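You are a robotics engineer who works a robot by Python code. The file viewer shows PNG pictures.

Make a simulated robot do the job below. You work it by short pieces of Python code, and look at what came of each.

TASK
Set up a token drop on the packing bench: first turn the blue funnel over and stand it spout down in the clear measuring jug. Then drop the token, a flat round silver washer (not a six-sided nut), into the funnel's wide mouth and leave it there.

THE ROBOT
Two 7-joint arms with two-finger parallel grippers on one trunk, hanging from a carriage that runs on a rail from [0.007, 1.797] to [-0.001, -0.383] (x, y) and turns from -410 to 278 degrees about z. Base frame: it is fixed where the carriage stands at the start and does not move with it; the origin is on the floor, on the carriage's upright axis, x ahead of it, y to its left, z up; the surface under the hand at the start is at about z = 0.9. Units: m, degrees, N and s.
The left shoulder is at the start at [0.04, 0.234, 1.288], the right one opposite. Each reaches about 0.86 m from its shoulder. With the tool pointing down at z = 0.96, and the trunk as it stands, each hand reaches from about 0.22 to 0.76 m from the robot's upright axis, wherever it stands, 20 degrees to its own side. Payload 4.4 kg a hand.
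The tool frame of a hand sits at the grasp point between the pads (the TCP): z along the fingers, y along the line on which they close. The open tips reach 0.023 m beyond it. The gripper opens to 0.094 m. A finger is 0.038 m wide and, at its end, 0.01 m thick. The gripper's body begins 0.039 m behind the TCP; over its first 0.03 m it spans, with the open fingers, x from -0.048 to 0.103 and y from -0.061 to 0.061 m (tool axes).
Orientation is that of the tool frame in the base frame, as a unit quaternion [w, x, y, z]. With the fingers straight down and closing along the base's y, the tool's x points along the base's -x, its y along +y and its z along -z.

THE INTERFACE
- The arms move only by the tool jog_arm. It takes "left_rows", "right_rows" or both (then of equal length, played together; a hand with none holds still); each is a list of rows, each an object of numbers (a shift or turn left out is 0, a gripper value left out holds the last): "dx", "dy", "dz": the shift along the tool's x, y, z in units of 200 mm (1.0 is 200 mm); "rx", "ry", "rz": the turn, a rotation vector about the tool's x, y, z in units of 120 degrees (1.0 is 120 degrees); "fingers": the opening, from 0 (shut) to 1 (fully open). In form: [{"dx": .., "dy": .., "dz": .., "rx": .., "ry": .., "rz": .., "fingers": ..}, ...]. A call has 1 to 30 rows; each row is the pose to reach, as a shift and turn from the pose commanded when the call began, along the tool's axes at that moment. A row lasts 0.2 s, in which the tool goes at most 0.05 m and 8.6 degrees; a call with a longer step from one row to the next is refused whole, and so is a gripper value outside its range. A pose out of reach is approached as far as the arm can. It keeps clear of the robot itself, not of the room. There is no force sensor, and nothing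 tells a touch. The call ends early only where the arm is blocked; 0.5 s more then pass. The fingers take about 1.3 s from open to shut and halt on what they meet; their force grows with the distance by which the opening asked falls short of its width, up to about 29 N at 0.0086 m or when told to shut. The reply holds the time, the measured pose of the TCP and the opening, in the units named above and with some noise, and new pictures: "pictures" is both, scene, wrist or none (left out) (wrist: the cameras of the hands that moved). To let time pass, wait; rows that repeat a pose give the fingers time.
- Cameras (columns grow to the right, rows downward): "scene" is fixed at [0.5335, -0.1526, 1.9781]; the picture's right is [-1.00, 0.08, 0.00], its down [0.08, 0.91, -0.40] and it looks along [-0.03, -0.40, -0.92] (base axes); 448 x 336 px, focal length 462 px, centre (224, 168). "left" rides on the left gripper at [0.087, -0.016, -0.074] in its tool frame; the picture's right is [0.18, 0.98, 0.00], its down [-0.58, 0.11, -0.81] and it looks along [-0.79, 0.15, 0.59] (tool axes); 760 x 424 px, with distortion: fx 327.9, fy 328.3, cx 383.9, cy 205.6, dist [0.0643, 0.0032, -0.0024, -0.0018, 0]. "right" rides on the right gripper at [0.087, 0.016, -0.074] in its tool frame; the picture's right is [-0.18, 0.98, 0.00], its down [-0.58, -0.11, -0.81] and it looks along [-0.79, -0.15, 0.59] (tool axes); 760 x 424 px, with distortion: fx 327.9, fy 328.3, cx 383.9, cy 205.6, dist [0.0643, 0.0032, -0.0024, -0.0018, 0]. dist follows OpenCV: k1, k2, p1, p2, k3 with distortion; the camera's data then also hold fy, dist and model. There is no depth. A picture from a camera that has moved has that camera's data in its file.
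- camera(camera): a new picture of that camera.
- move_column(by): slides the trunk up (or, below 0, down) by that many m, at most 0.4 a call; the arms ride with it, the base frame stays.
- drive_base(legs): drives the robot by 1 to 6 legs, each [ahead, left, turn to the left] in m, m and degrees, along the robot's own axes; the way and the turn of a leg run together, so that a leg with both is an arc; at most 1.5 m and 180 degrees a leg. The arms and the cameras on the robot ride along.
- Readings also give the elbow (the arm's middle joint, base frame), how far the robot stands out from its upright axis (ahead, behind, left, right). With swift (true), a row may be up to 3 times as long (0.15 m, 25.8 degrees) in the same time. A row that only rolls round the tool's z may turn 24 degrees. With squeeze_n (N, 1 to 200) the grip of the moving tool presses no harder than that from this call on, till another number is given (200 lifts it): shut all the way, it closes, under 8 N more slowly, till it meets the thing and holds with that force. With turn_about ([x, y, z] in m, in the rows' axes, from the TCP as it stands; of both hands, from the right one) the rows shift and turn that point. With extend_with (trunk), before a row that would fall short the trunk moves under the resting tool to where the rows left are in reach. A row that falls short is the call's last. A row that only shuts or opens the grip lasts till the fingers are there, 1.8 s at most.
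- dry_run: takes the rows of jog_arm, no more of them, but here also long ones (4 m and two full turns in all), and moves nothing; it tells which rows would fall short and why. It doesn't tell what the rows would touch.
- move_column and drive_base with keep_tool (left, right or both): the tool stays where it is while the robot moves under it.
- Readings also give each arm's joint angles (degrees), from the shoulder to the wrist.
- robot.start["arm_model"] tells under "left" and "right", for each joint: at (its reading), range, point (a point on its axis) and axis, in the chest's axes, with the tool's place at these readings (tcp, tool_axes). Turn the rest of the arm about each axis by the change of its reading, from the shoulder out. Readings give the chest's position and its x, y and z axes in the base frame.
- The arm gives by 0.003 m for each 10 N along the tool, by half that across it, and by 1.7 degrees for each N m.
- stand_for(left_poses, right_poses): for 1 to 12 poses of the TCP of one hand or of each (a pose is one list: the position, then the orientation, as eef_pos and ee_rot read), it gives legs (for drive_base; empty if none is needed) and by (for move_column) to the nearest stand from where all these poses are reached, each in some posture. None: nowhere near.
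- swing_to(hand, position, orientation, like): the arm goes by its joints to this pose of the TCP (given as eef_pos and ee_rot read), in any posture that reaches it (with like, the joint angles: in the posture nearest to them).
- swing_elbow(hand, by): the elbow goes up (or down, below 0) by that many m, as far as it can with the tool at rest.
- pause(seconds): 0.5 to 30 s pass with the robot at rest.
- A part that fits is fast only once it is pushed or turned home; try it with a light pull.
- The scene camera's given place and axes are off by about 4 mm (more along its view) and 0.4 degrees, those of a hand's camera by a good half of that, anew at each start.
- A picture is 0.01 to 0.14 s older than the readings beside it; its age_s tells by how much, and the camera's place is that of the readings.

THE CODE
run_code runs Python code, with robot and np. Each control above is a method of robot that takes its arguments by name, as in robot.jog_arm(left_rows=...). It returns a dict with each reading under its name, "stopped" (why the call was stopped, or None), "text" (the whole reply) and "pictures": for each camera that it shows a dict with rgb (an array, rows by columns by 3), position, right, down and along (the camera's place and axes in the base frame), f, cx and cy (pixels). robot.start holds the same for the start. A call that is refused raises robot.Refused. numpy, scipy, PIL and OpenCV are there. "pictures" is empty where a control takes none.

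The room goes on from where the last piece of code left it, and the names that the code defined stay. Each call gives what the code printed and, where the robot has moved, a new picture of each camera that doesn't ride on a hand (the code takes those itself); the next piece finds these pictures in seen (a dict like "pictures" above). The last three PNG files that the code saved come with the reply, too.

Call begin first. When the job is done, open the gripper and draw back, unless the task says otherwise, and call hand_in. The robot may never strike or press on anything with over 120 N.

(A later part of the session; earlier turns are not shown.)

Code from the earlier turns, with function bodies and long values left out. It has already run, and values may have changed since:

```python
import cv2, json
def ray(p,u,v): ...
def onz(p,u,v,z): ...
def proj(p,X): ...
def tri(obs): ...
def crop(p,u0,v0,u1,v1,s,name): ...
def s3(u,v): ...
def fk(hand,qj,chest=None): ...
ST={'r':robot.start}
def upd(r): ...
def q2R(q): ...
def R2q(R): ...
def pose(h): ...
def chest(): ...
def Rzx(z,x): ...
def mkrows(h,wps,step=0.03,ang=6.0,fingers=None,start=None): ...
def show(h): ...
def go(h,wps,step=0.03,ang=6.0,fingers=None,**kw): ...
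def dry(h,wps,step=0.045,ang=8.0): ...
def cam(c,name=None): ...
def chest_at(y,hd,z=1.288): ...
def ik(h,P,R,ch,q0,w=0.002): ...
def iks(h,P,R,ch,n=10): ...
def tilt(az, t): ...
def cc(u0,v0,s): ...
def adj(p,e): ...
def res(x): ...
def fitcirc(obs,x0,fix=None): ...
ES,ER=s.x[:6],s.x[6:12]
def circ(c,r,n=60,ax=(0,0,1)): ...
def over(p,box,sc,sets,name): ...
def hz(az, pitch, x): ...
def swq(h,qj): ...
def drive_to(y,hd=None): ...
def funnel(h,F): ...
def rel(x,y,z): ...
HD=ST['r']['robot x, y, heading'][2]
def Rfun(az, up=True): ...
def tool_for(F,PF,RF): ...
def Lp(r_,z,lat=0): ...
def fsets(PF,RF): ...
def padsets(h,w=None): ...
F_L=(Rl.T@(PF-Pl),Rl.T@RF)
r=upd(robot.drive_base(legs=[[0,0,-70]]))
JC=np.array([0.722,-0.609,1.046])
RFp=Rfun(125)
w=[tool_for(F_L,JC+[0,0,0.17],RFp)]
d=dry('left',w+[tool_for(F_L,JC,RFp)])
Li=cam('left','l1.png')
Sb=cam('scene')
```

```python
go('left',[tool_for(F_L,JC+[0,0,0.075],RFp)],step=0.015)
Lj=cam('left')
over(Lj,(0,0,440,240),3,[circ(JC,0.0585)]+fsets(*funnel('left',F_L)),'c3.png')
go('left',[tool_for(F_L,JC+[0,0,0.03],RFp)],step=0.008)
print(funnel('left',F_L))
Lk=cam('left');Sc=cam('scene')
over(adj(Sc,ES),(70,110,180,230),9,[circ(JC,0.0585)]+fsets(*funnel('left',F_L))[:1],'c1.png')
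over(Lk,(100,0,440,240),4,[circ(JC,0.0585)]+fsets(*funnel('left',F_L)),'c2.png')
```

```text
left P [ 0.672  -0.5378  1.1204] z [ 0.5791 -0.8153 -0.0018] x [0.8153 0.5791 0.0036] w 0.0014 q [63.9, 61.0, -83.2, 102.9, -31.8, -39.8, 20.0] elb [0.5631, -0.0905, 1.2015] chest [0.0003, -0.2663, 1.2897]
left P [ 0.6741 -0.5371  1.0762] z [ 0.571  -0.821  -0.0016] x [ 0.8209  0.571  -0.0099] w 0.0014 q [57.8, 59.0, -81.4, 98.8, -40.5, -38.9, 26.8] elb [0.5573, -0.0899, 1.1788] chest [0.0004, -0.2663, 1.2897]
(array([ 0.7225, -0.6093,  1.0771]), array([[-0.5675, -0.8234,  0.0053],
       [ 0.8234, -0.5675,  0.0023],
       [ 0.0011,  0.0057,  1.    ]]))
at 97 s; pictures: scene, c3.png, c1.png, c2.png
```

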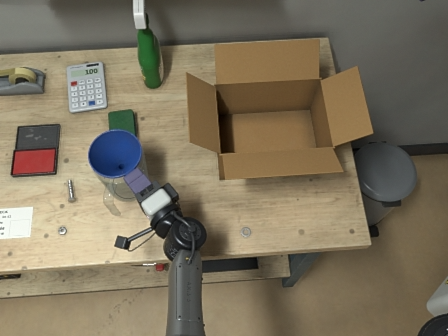

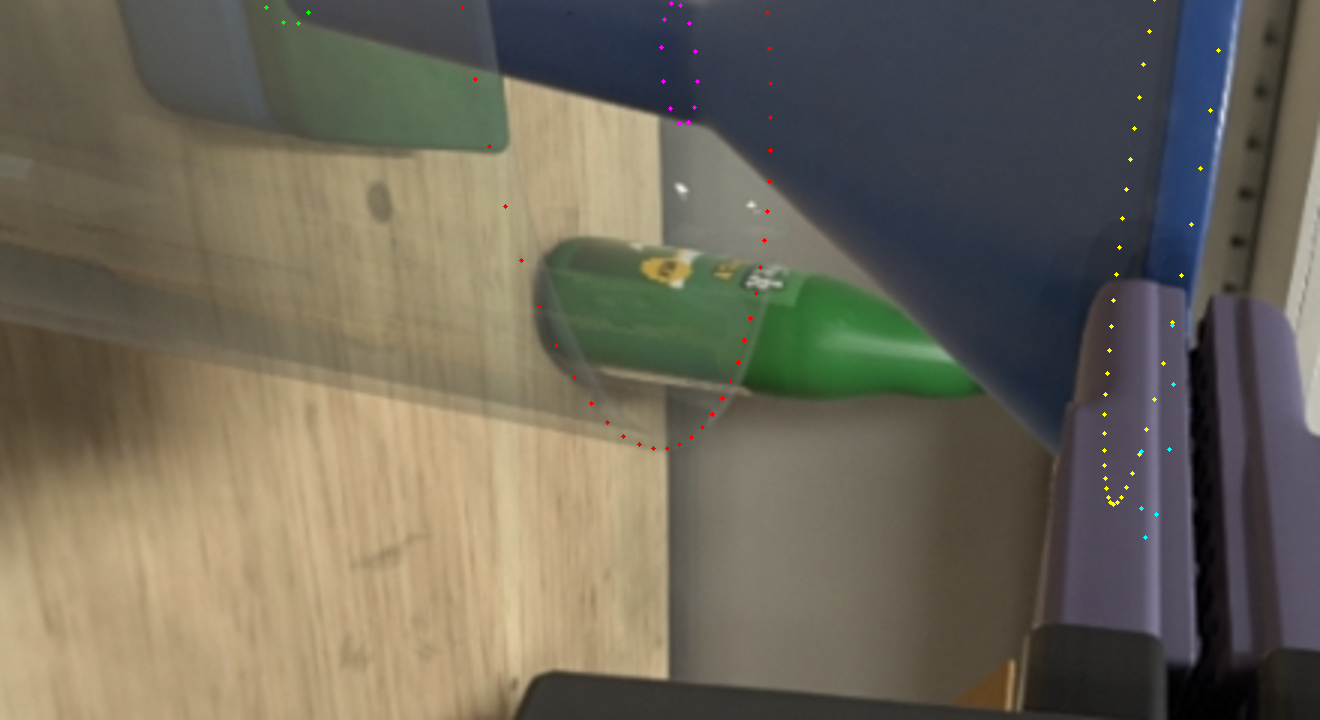

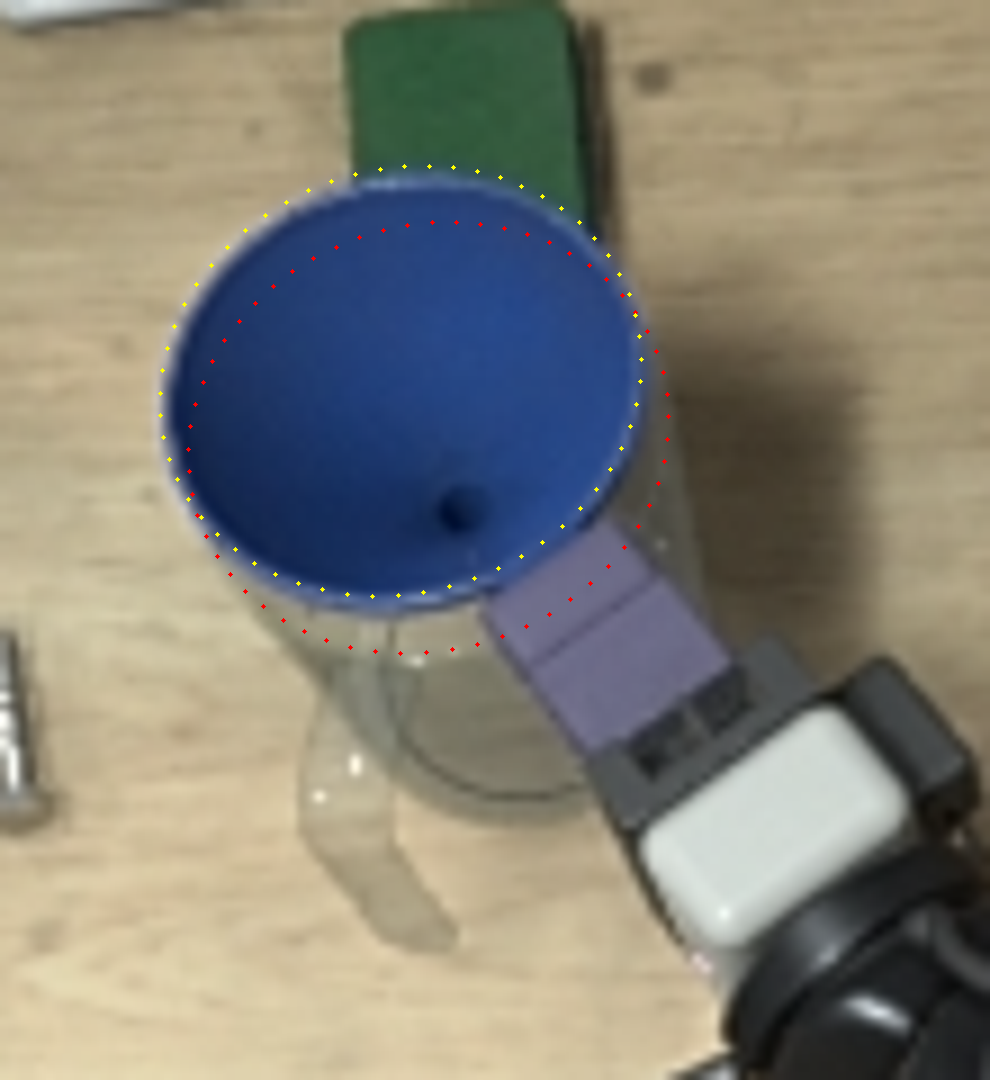

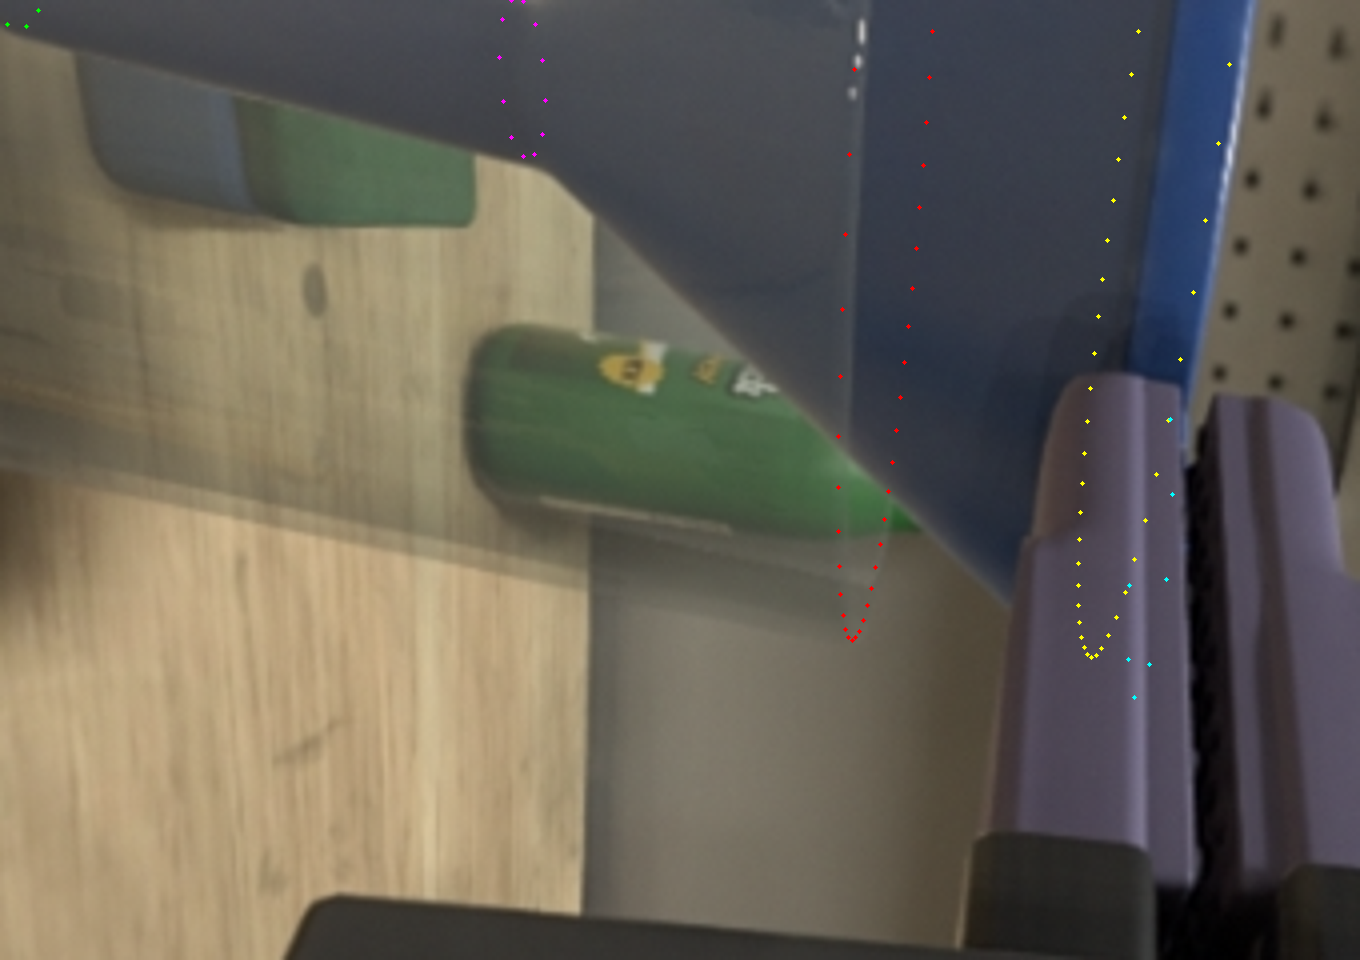

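```python
def nudge(h,dw,n=3,**kw):
    P,R=pose(h);d=R.T@np.array(dw)/0.2
    rows=[dict(dx=float(d[0]*i/n),dy=float(d[1]*i/n),dz=float(d[2]*i/n)) for i in range(1,n+1)]
    r=upd(robot.jog_arm(**{h+'_rows':rows},**kw));show(h);return r
nudge('left',[0,0,-0.015],4);print(funnel('left',F_L)[0])
Ll=cam('left');crop(Ll,240,0,440,200,5,'c1.png')
nudge('left',[0,0,-0.005],3);print(funnel('left',F_L)[0])
Lm=cam('left');crop(Lm,240,0,440,200,5,'c2.png')
Sd=cam('scene');over(adj(Sd,ES),(70,110,180,230),9,[circ(JC,0.0585)],'c3.png')
```

```text
left P [ 0.6743 -0.5378  1.0598] z [ 0.571  -0.821  -0.0016] x [ 0.8209  0.571  -0.0099] w 0.0014 q [56.0, 57.9, -81.0, 97.0, -43.3, -38.9, 28.8] elb [0.5572, -0.0981, 1.171] chest [0.0005, -0.2663, 1.2897]
[ 0.7227 -0.61    1.0607]
left P [ 0.6743 -0.5369  1.0552] z [ 0.5721 -0.8202 -0.0012] x [ 0.8202  0.5721 -0.0085] w 0.0014 q [55.4, 57.6, -80.8, 96.3, -44.4, -38.7, 29.6] elb [0.552, -0.0975, 1.1664] chest [0.0004, -0.2664, 1.2897]
[ 0.7228 -0.609   1.0561]
at 99 s; pictures: scene, c1.png, c2.png, c3.png
```

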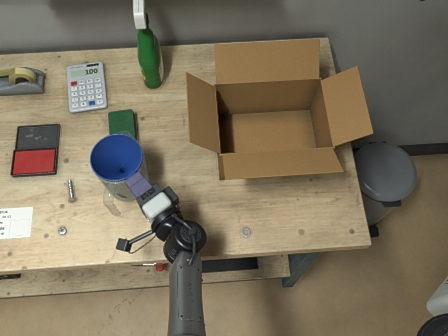

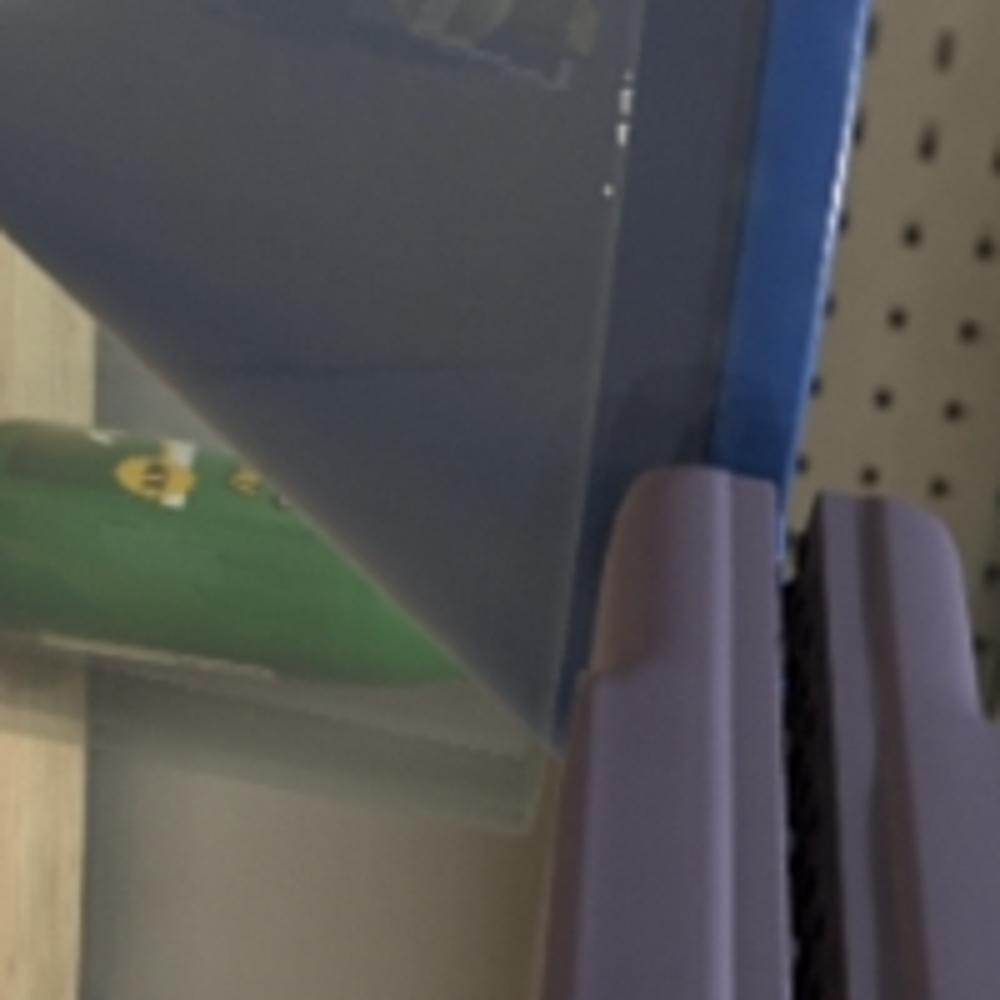

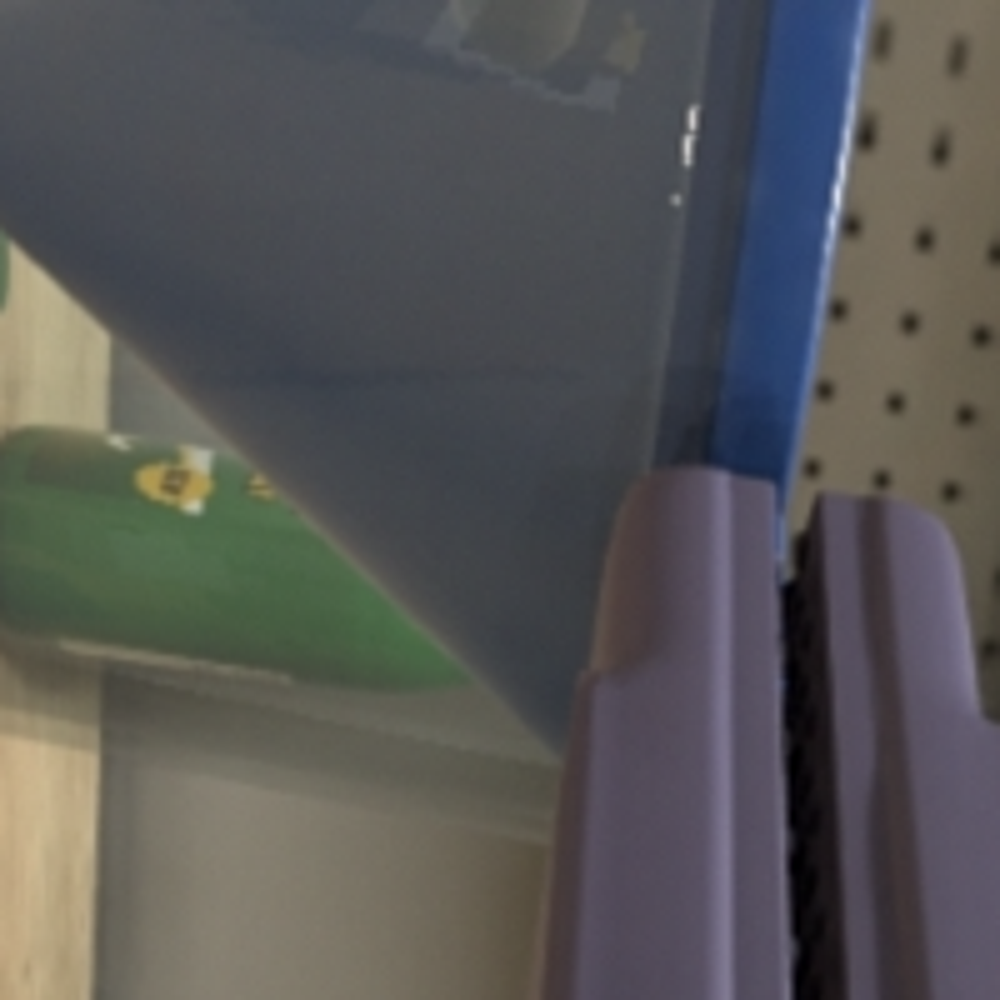

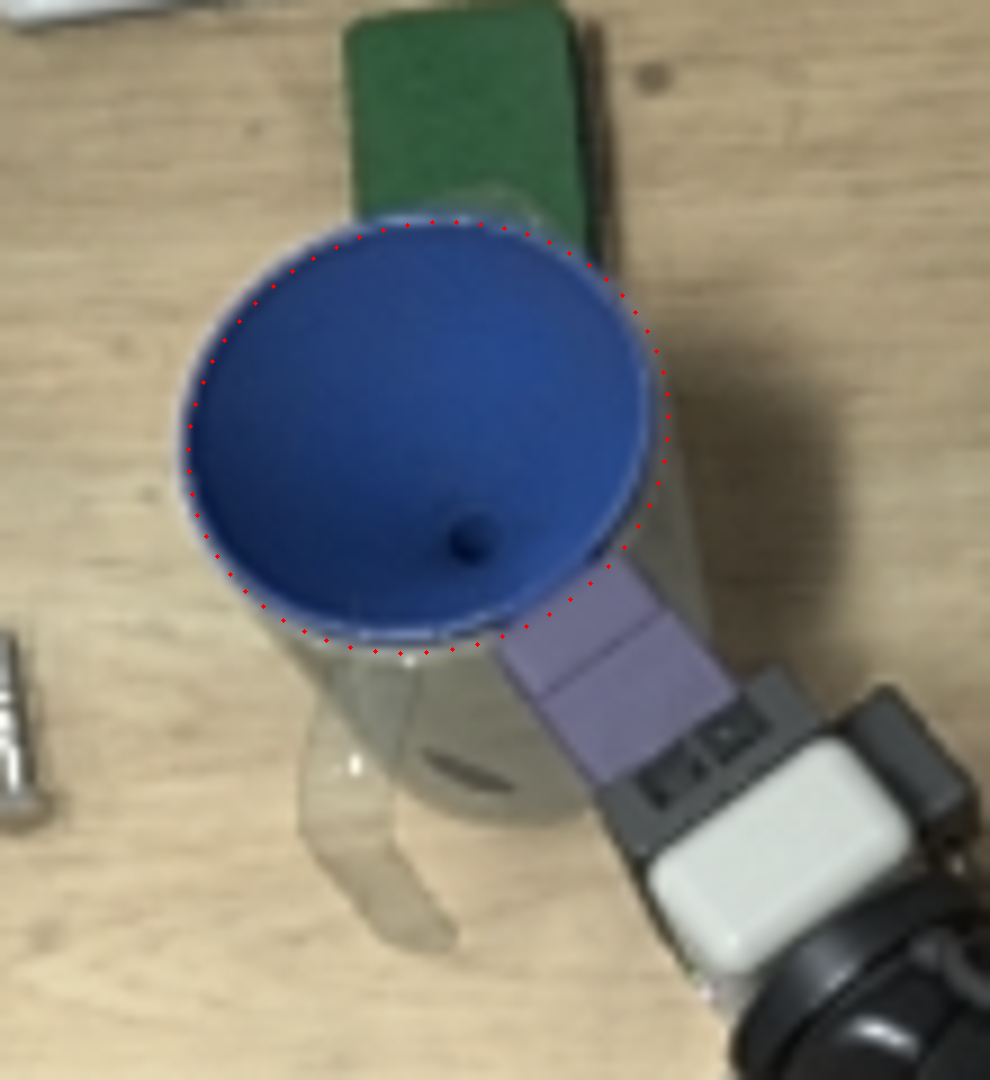

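```python
nudge('left',[0,0,-0.0035],3);print(funnel('left',F_L)[0])
Ln=cam('left');crop(Ln,240,0,440,200,5,'c2.png')
Se=cam('scene');over(adj(Se,ES),(70,110,180,230),9,[],'c3.png')
```

```text
left P [ 0.6758 -0.538   1.0516] z [ 0.571  -0.8209  0.0055] x [ 0.821   0.571  -0.0062] w 0.0014 q [56.7, 57.5, -82.8, 96.1, -45.4, -39.6, 31.2] elb [0.5558, -0.1021, 1.1694] chest [-0.0001, -0.2675, 1.288]
[ 0.7242 -0.6102  1.0531]
at 100 s; pictures: scene, c2.png, c3.png
```

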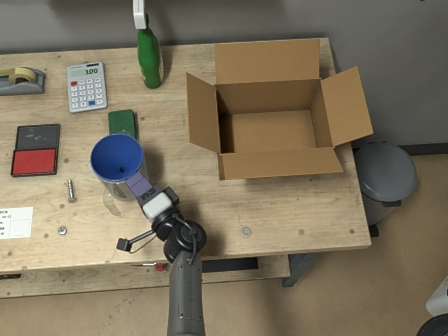

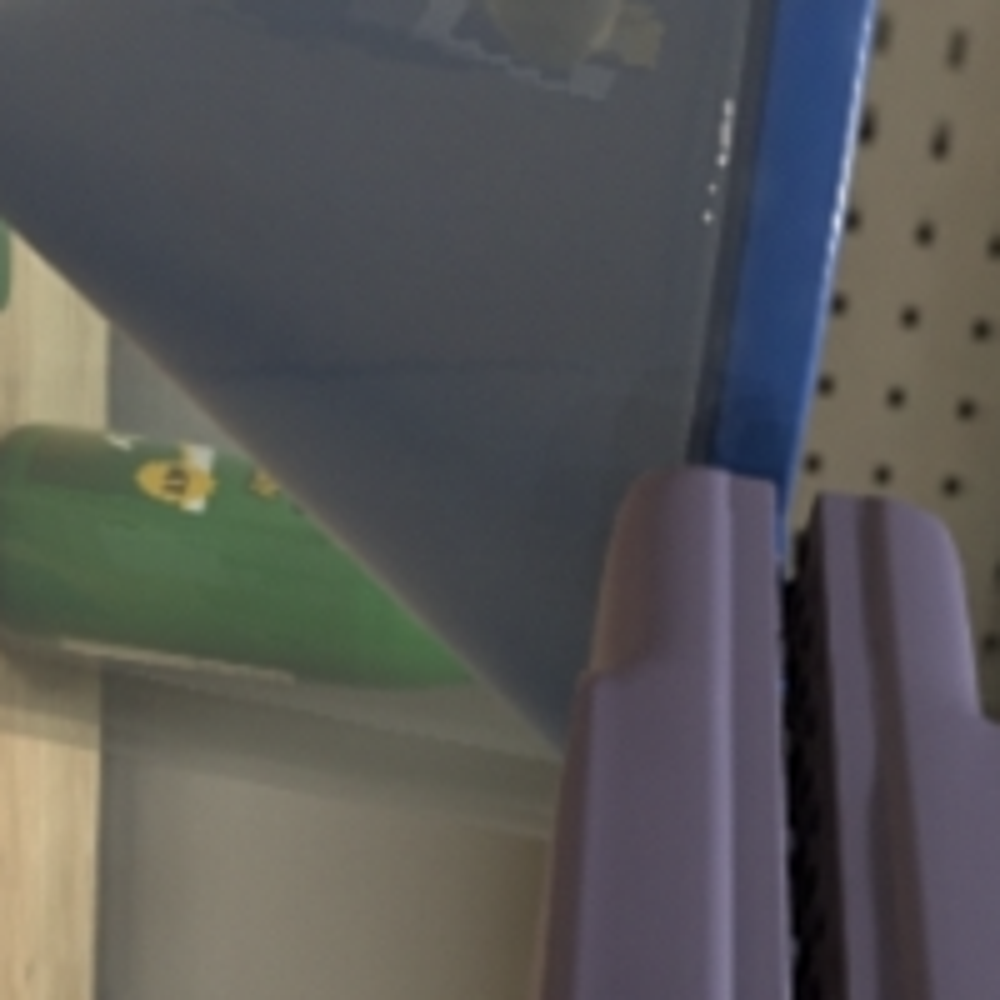

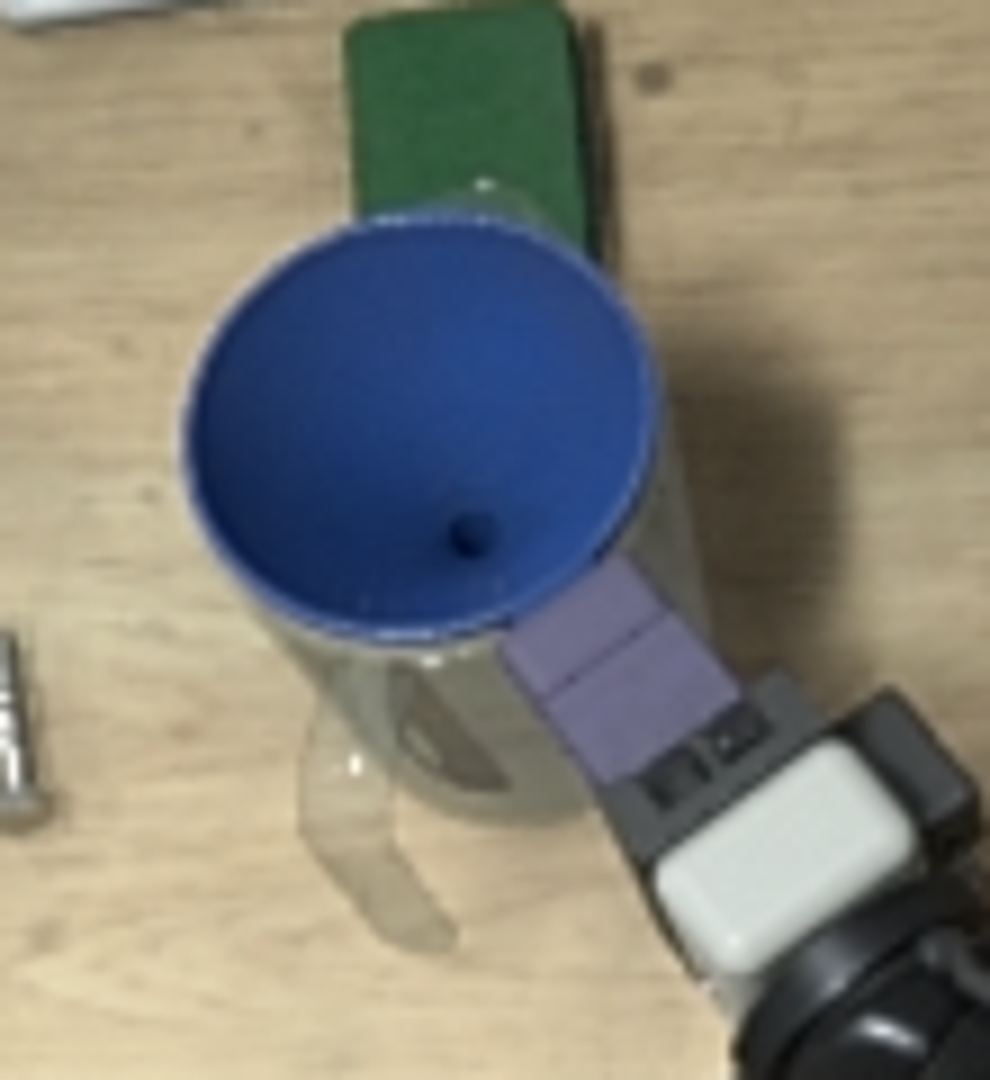

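```python
r=upd(robot.jog_arm(left_rows=[dict(fingers=0.06),dict(fingers=0.12),dict(fingers=0.2),dict(fingers=0.25),dict(fingers=0.25)]));r=upd(robot.pause(seconds=1.0));show('left')
Lo=cam('left');crop(Lo,240,0,490,200,4,'c2.png')
Sf=cam('scene');over(adj(Sf,ES),(70,110,180,230),9,[],'c3.png')
```

```text
left P [ 0.6757 -0.5383  1.0503] z [ 0.5743 -0.8186 -0.0012] x [ 0.8186  0.5743 -0.0085] w 0.024 q [56.7, 57.5, -82.8, 96.2, -44.5, -39.7, 30.6] elb [0.5558, -0.1021, 1.1694] chest [-0.0002, -0.2674, 1.2879]
at 103 s; pictures: scene, c2.png, c3.png
```

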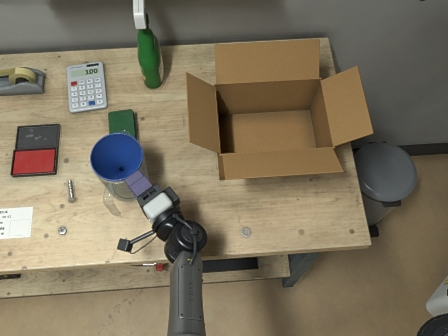

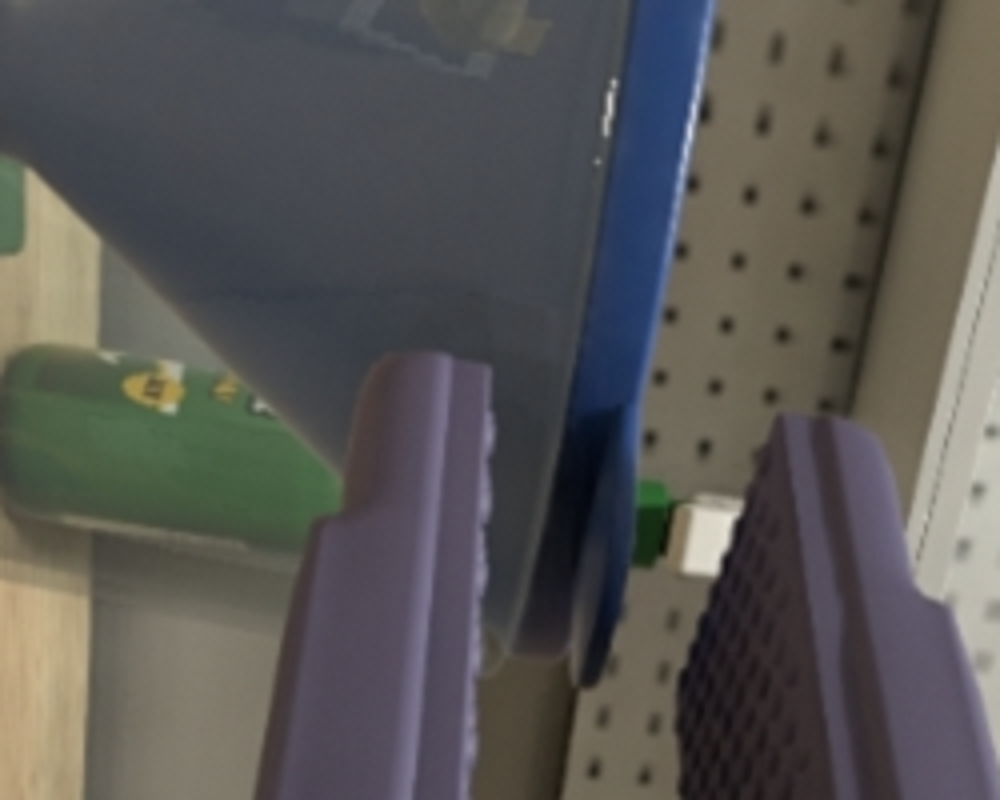

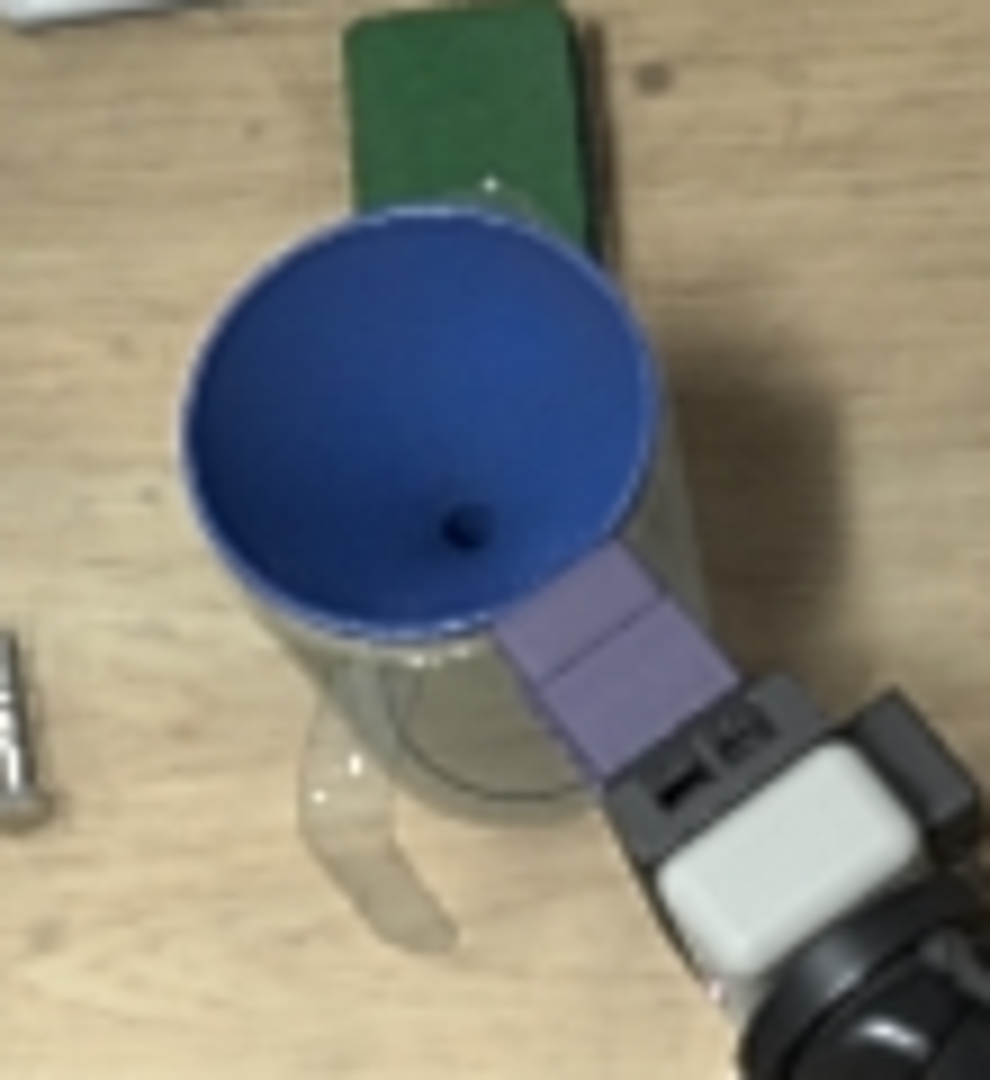

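```python
r=upd(robot.jog_arm(left_rows=[dict(dz=-0.03*i) for i in range(1,6)]+[dict(dz=-0.15-0.06*i) for i in range(1,5)]));show('left')
Lp_=cam('left','l1.png')
P,R=pose('left');go('left',[(P+[-0.02,0.06,0.08],None)],step=0.025)
WA=np.array([0.444,-0.4614,0.9])
Rd=Rzx([0,0,-1],[0,1,0])
qn=ST['r']['left_joint angles']
for P in ([0.46,-0.40,1.05],WA+[0,0,0.024]):
    print(ik('left',np.array(P),Rd,chest(),qn));iks('left',P,Rd,chest(),8)
d=dry('left',[([0.50,-0.38,1.10],Rd),([0.45,-0.40,0.98],Rd),(WA+[0,0,0.024],Rd)])
```

```text
left P [ 0.6292 -0.4716  1.0529] z [ 0.5743 -0.8186 -0.0012] x [ 0.8186  0.5743 -0.0085] w 0.024 q [50.9, 66.8, -82.3, 110.9, -46.2, -46.3, 29.4] elb [0.5487, -0.0371, 1.1789] chest [-0.0002, -0.2673, 1.2879]
left P [ 0.6088 -0.4125  1.1322] z [ 0.5732 -0.8194 -0.0008] x [ 0.8194  0.5732 -0.0072] w 0.024 q [54.7, 80.3, -81.1, 126.3, -37.8, -46.0, 24.5] elb [0.533, 0.0278, 1.2365] chest [-0.0012, -0.2665, 1.2894]
(array([ 65.6568,  60.9922, -75.4457, 127.3165,  76.6067, -91.4796,
        24.4387]), np.float64(9.790859626187173e-06), array([ 0.5671, -0.091 ,  1.2109]))
   m17 [ 108.   56. -127.  127.   85.  -67.   29.] [ 0.57 -0.12  1.34]
   m15 [  56.   59.  -64.  127. -106.   97. -157.] [ 0.56 -0.09  1.18]
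   m7 [  41.   53.  -44.  127. -110.  108. -161.] [ 0.54 -0.1   1.12]
   m6 [  40.   53.  -44.  127. -111.  109. -161.] [ 0.53 -0.1   1.12]
(array([ 52.8731,  47.3415, -77.1192, 111.8476,  61.5697, -85.1575,
        22.6517]), np.float64(9.610135176543847e-06), array([ 0.5431, -0.1527,  1.1284]))
   m24 [  83.   45. -117.  112. -108.   63. -148.] [ 0.57 -0.2   1.24]
   m14 [  32.   40.  -49.  112.   50. -101.   12.] [ 0.49 -0.14  1.04]
   m6 [ 100.   34. -141.  112. -101.   45. -142.] [ 0.56 -0.27  1.32]
   m3 [  31.   39.  -47.  112. -130.  102. -169.] [ 0.48 -0.14  1.04]
18 every row is in reach
at 106 s; pictures: scene, l1.png
```

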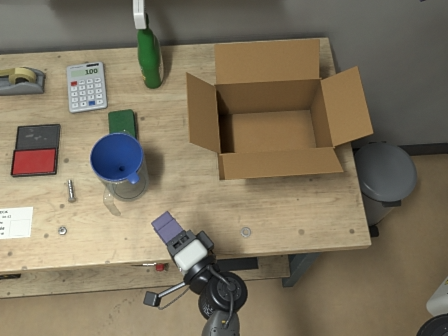

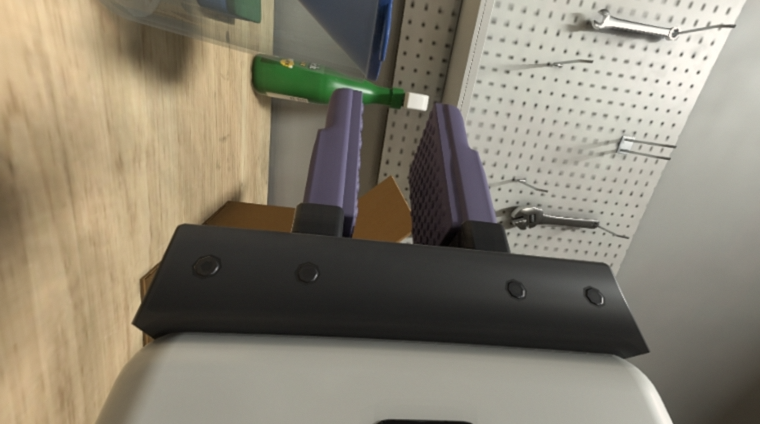

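```python
go('left',[([0.52,-0.38,1.10],Rd)],step=0.03,ang=6,fingers=0.5)
go('left',[([0.47,-0.37,1.02],Rd)],step=0.025)
Lq=cam('left')
go('left',[([0.444,-0.425,0.955],Rd)],step=0.02)
Lr=cam('left','l1.png')
for p,n in ((Lq,'c1.png'),(Lr,'c2.png')):
    u,v=proj(p,WA)[0].astype(int);print(u,v)
    over(p,(max(0,u-70),max(0,v-60),u+70,v+60),7,[circ(WA+[0,0,0.002],0.012,24)],n)
```

```text
left P [ 0.5203 -0.3816  1.1015] z [-0.0014  0.0014 -1.    ] x [0.0028 1.     0.0014] w 0.0468 q [74.5, 67.7, -76.3, 122.2, 84.7, -92.5, 13.4] elb [0.5651, -0.0582, 1.2488] chest [-0.0012, -0.2665, 1.2896]
left P [ 0.4718 -0.3673  1.0166] z [ 0.0014  0.0014 -1.    ] x [0.0028 1.     0.0014] w 0.0468 q [64.6, 66.6, -81.2, 128.2, 73.1, -84.9, 21.1] elb [0.5569, -0.0561, 1.2176] chest [-0.0012, -0.2665, 1.2897]
left P [ 0.4431 -0.4266  0.9554] z [ 0.0028  0.0028 -1.    ] x [-0.0057  1.      0.0028] w 0.0468 q [60.0, 54.1, -83.9, 119.8, 65.7, -83.1, 26.5] elb [0.5555, -0.1273, 1.1686] chest [-0.0011, -0.2664, 1.2896]
326 140
372 149
at 113 s; pictures: scene, l1.png, c1.png, c2.png
```

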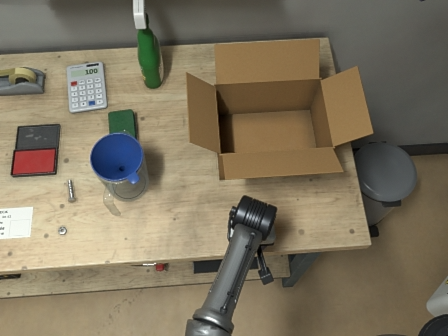

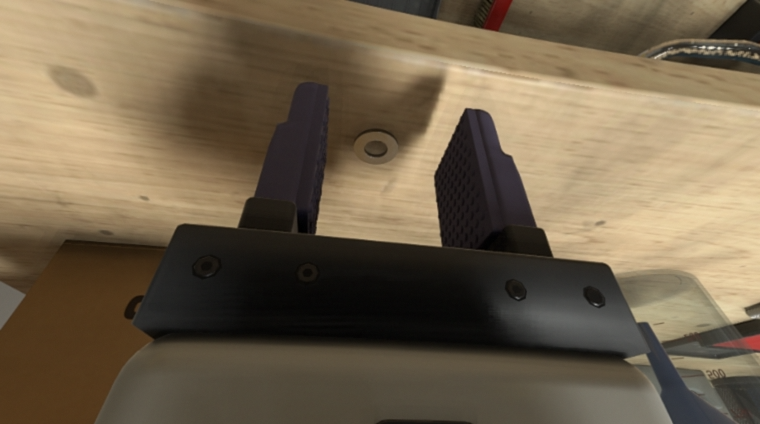

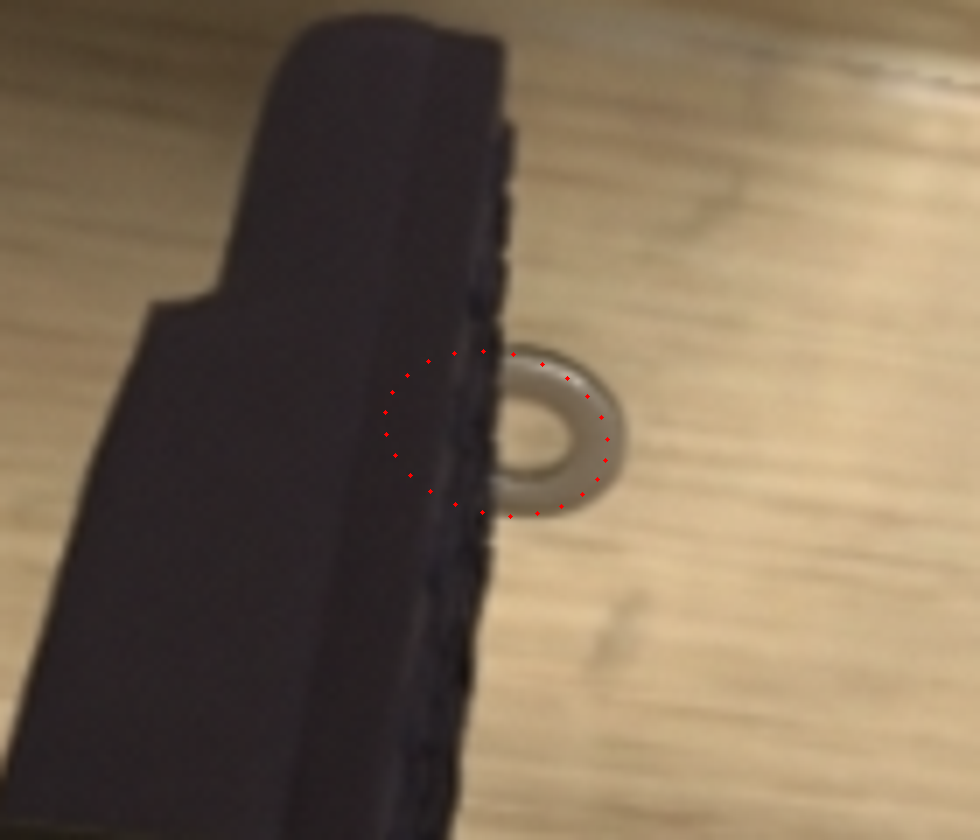

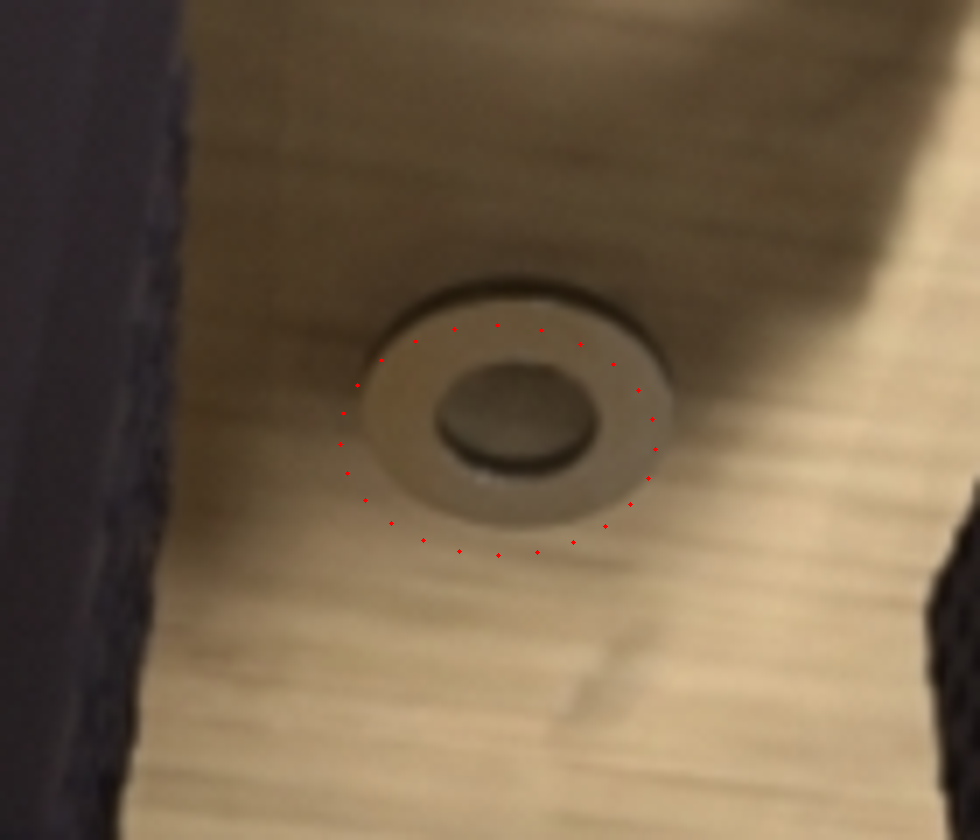

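```python
Sg=adj(cam('scene'),ES)
for z in (1.10,1.12,1.14):print(onz(Sg,246,195,z),onz(Sg,276,207,z))
print('flap',onz(Sg,260,177.5,1.09))
print('washer',onz(Lr,372-70+518/7-.5,149-60+412/7-.5,0.9022))
go('left',[([0.4445,-0.452,0.932],Rd)],step=0.008,fingers=0.45)
Ls=cam('left','l1.png');Sh=cam('scene');crop(Sh,190,140,320,270,7,'c1.png')
over(Ls,(290,60,490,220),5,[circ(WA+[0,0,0.002],0.012,24)]+padsets('left'),'c2.png')
```

```text
[ 0.4518 -0.4804  1.1   ] [ 0.3946 -0.4507  1.1   ]
[ 0.4536 -0.4729  1.12  ] [ 0.3978 -0.4439  1.12  ]
[ 0.4555 -0.4655  1.14  ] [ 0.4009 -0.4371  1.14  ]
flap [ 0.4182 -0.5206  1.09  ]
washer [ 0.4448 -0.4574  0.9022]
left P [ 0.4458 -0.4527  0.9333] z [-0.     -0.0057 -1.    ] x [ 0.0028  1.     -0.0057] w 0.042 q [59.0, 49.9, -84.4, 114.3, 64.1, -81.4, 24.9] elb [0.557, -0.1472, 1.1571] chest [-0.0012, -0.2665, 1.2896]
at 115 s; pictures: scene, l1.png, c1.png, c2.png
```

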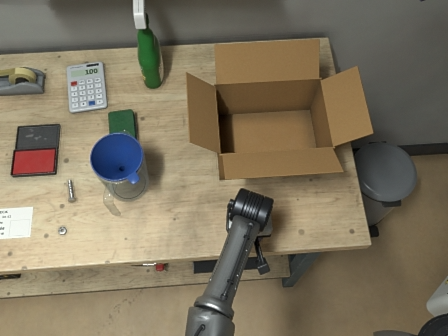

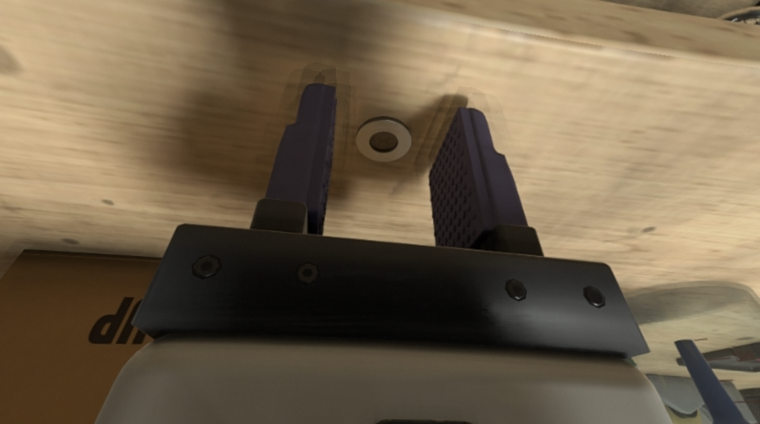

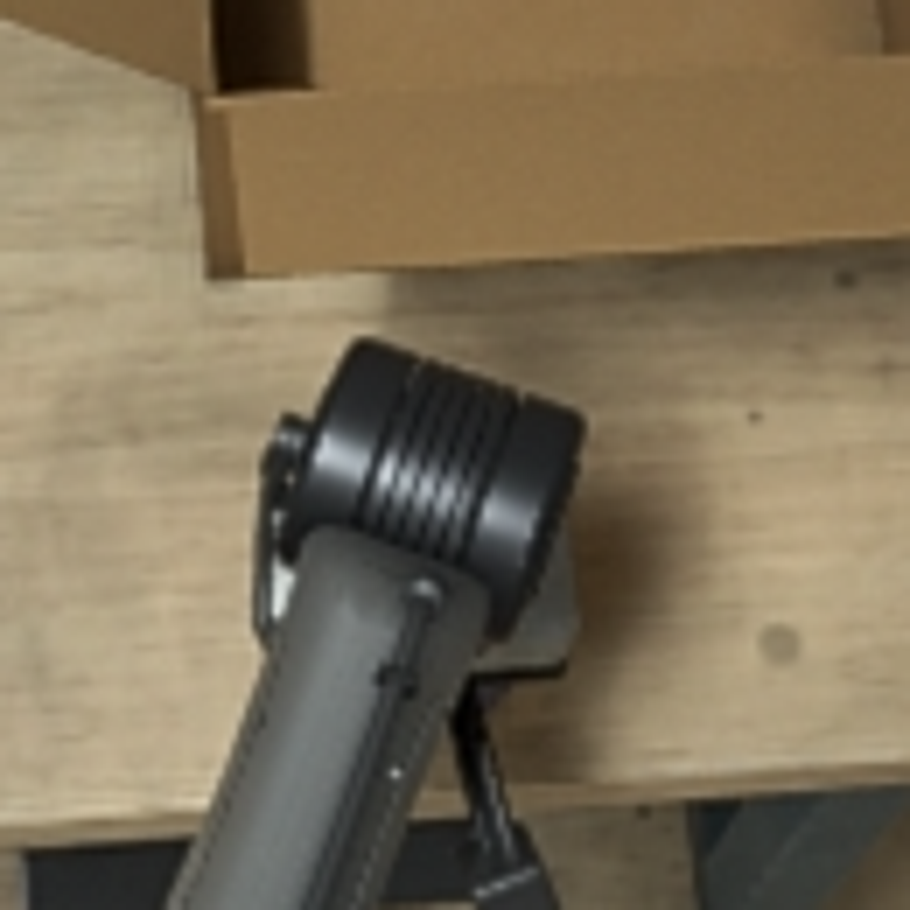

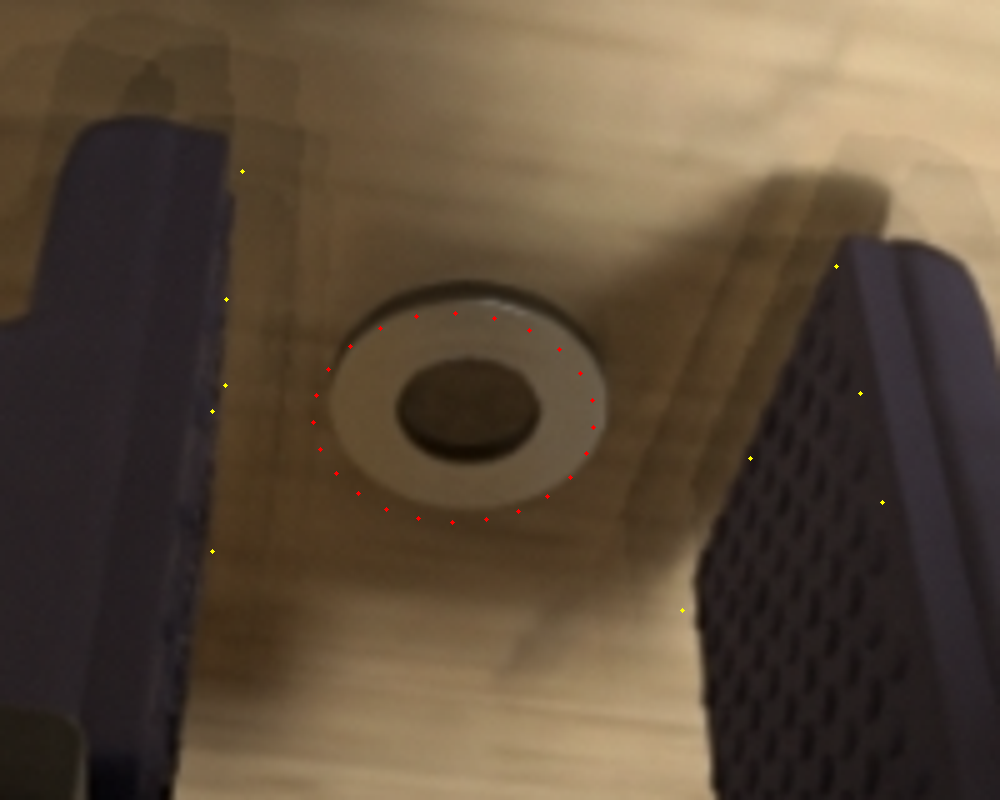

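```python
def wpos(p,tpl):
    g=cv2.cvtColor(p['rgb'],cv2.COLOR_RGB2GRAY).astype(np.float32)
    g=cv2.resize(g[90:190,340:430],None,fx=4,fy=4,interpolation=cv2.INTER_CUBIC)
    m=cv2.matchTemplate(g,tpl,cv2.TM_CCOEFF_NORMED);_,mx,_,l=cv2.minMaxLoc(m)
    return np.array([l[0]/4+340+19,l[1]/4+90+16]),round(mx,2)
g=cv2.cvtColor(Ls['rgb'],cv2.COLOR_RGB2GRAY).astype(np.float32)
tpl=cv2.resize(g[126:158,365:403],None,fx=4,fy=4,interpolation=cv2.INTER_CUBIC)
print(wpos(Ls,tpl))
for dz in (0.003,0.003,0.002):
    nudge('left',[0,0,-dz],2);Lt=cam('left');print(wpos(Lt,tpl))
crop(Lt,280,50,520,220,5,'c2.png')
```

```text
(array([384., 142.]), 1.0)
left P [ 0.4449 -0.4514  0.9299] z [-0.0014 -0.0071 -1.    ] x [ 0.0028  1.     -0.0071] w 0.042 q [58.7, 49.8, -84.5, 114.0, 63.8, -81.1, 24.8] elb [0.5544, -0.151, 1.1562] chest [-0.0012, -0.2666, 1.2896]
(array([383.5, 145.5]), 0.99)
left P [ 0.4452 -0.4517  0.9273] z [-0.0014 -0.0071 -1.    ] x [ 0.0028  1.     -0.0071] w 0.042 q [58.5, 49.7, -84.6, 113.8, 63.5, -80.8, 24.8] elb [0.5545, -0.1513, 1.152] chest [-0.0013, -0.2666, 1.2896]
(array([385.5, 151.5]), 0.99)
left P [ 0.4448 -0.4521  0.9258] z [-0.0014 -0.0071 -1.    ] x [ 0.0028  1.     -0.0071] w 0.042 q [58.3, 49.6, -84.7, 113.5, 63.4, -80.6, 24.7] elb [0.5526, -0.1495, 1.1523] chest [-0.0012, -0.2666, 1.2896]
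(array([383.75, 154.25]), 0.99)
at 117 s; pictures: scene, c2.png
```

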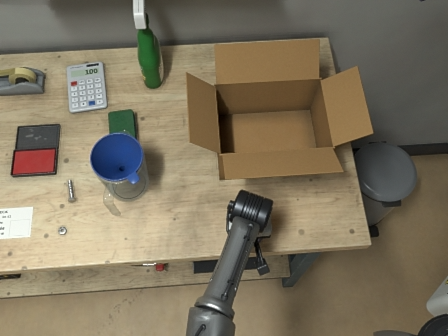

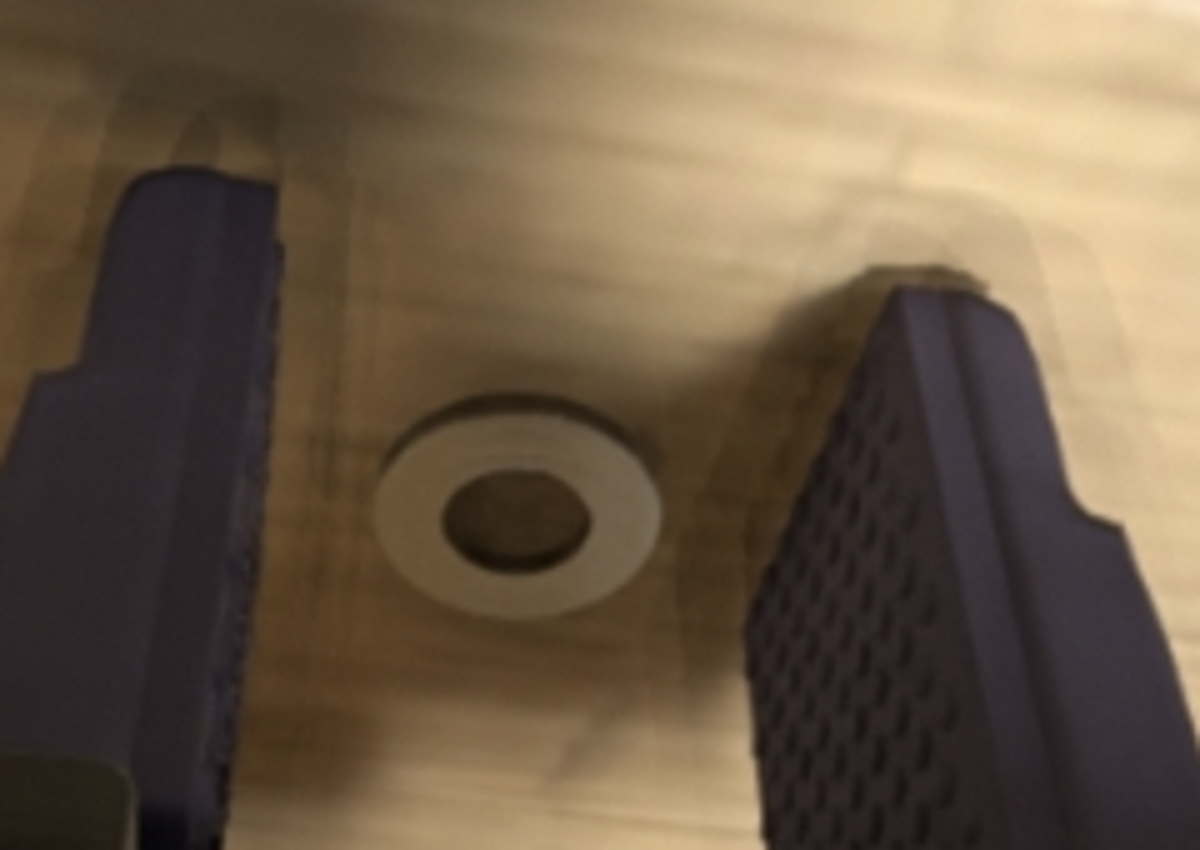

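```python
nudge('left',[0.0005,-0.004,-0.0015],2);Lt=cam('left');print(wpos(Lt,tpl));crop(Lt,280,50,520,220,5,'c1.png')
nudge('left',[0,0,-0.0015],2);Lt=cam('left');print(wpos(Lt,tpl));crop(Lt,280,50,520,220,5,'c2.png')
```

```text
left P [ 0.4446 -0.4561  0.9242] z [ 0.0014 -0.0071 -1.    ] x [ 0.0028  1.     -0.0071] w 0.042 q [58.3, 48.9, -84.6, 112.6, 63.4, -80.6, 24.5] elb [0.5515, -0.1536, 1.1498] chest [-0.0012, -0.2666, 1.2896]
(array([384.  , 150.25]), 0.96)
left P [ 0.4442 -0.4561  0.9238] z [ 0.0014 -0.0071 -1.    ] x [ 0.0042  1.     -0.0071] w 0.042 q [58.3, 48.9, -84.6, 112.6, 63.3, -80.6, 24.5] elb [0.5558, -0.1562, 1.1511] chest [-0.001, -0.2666, 1.2897]
(array([385. , 150.5]), 0.96)
at 118 s; pictures: scene, c1.png, c2.png
```

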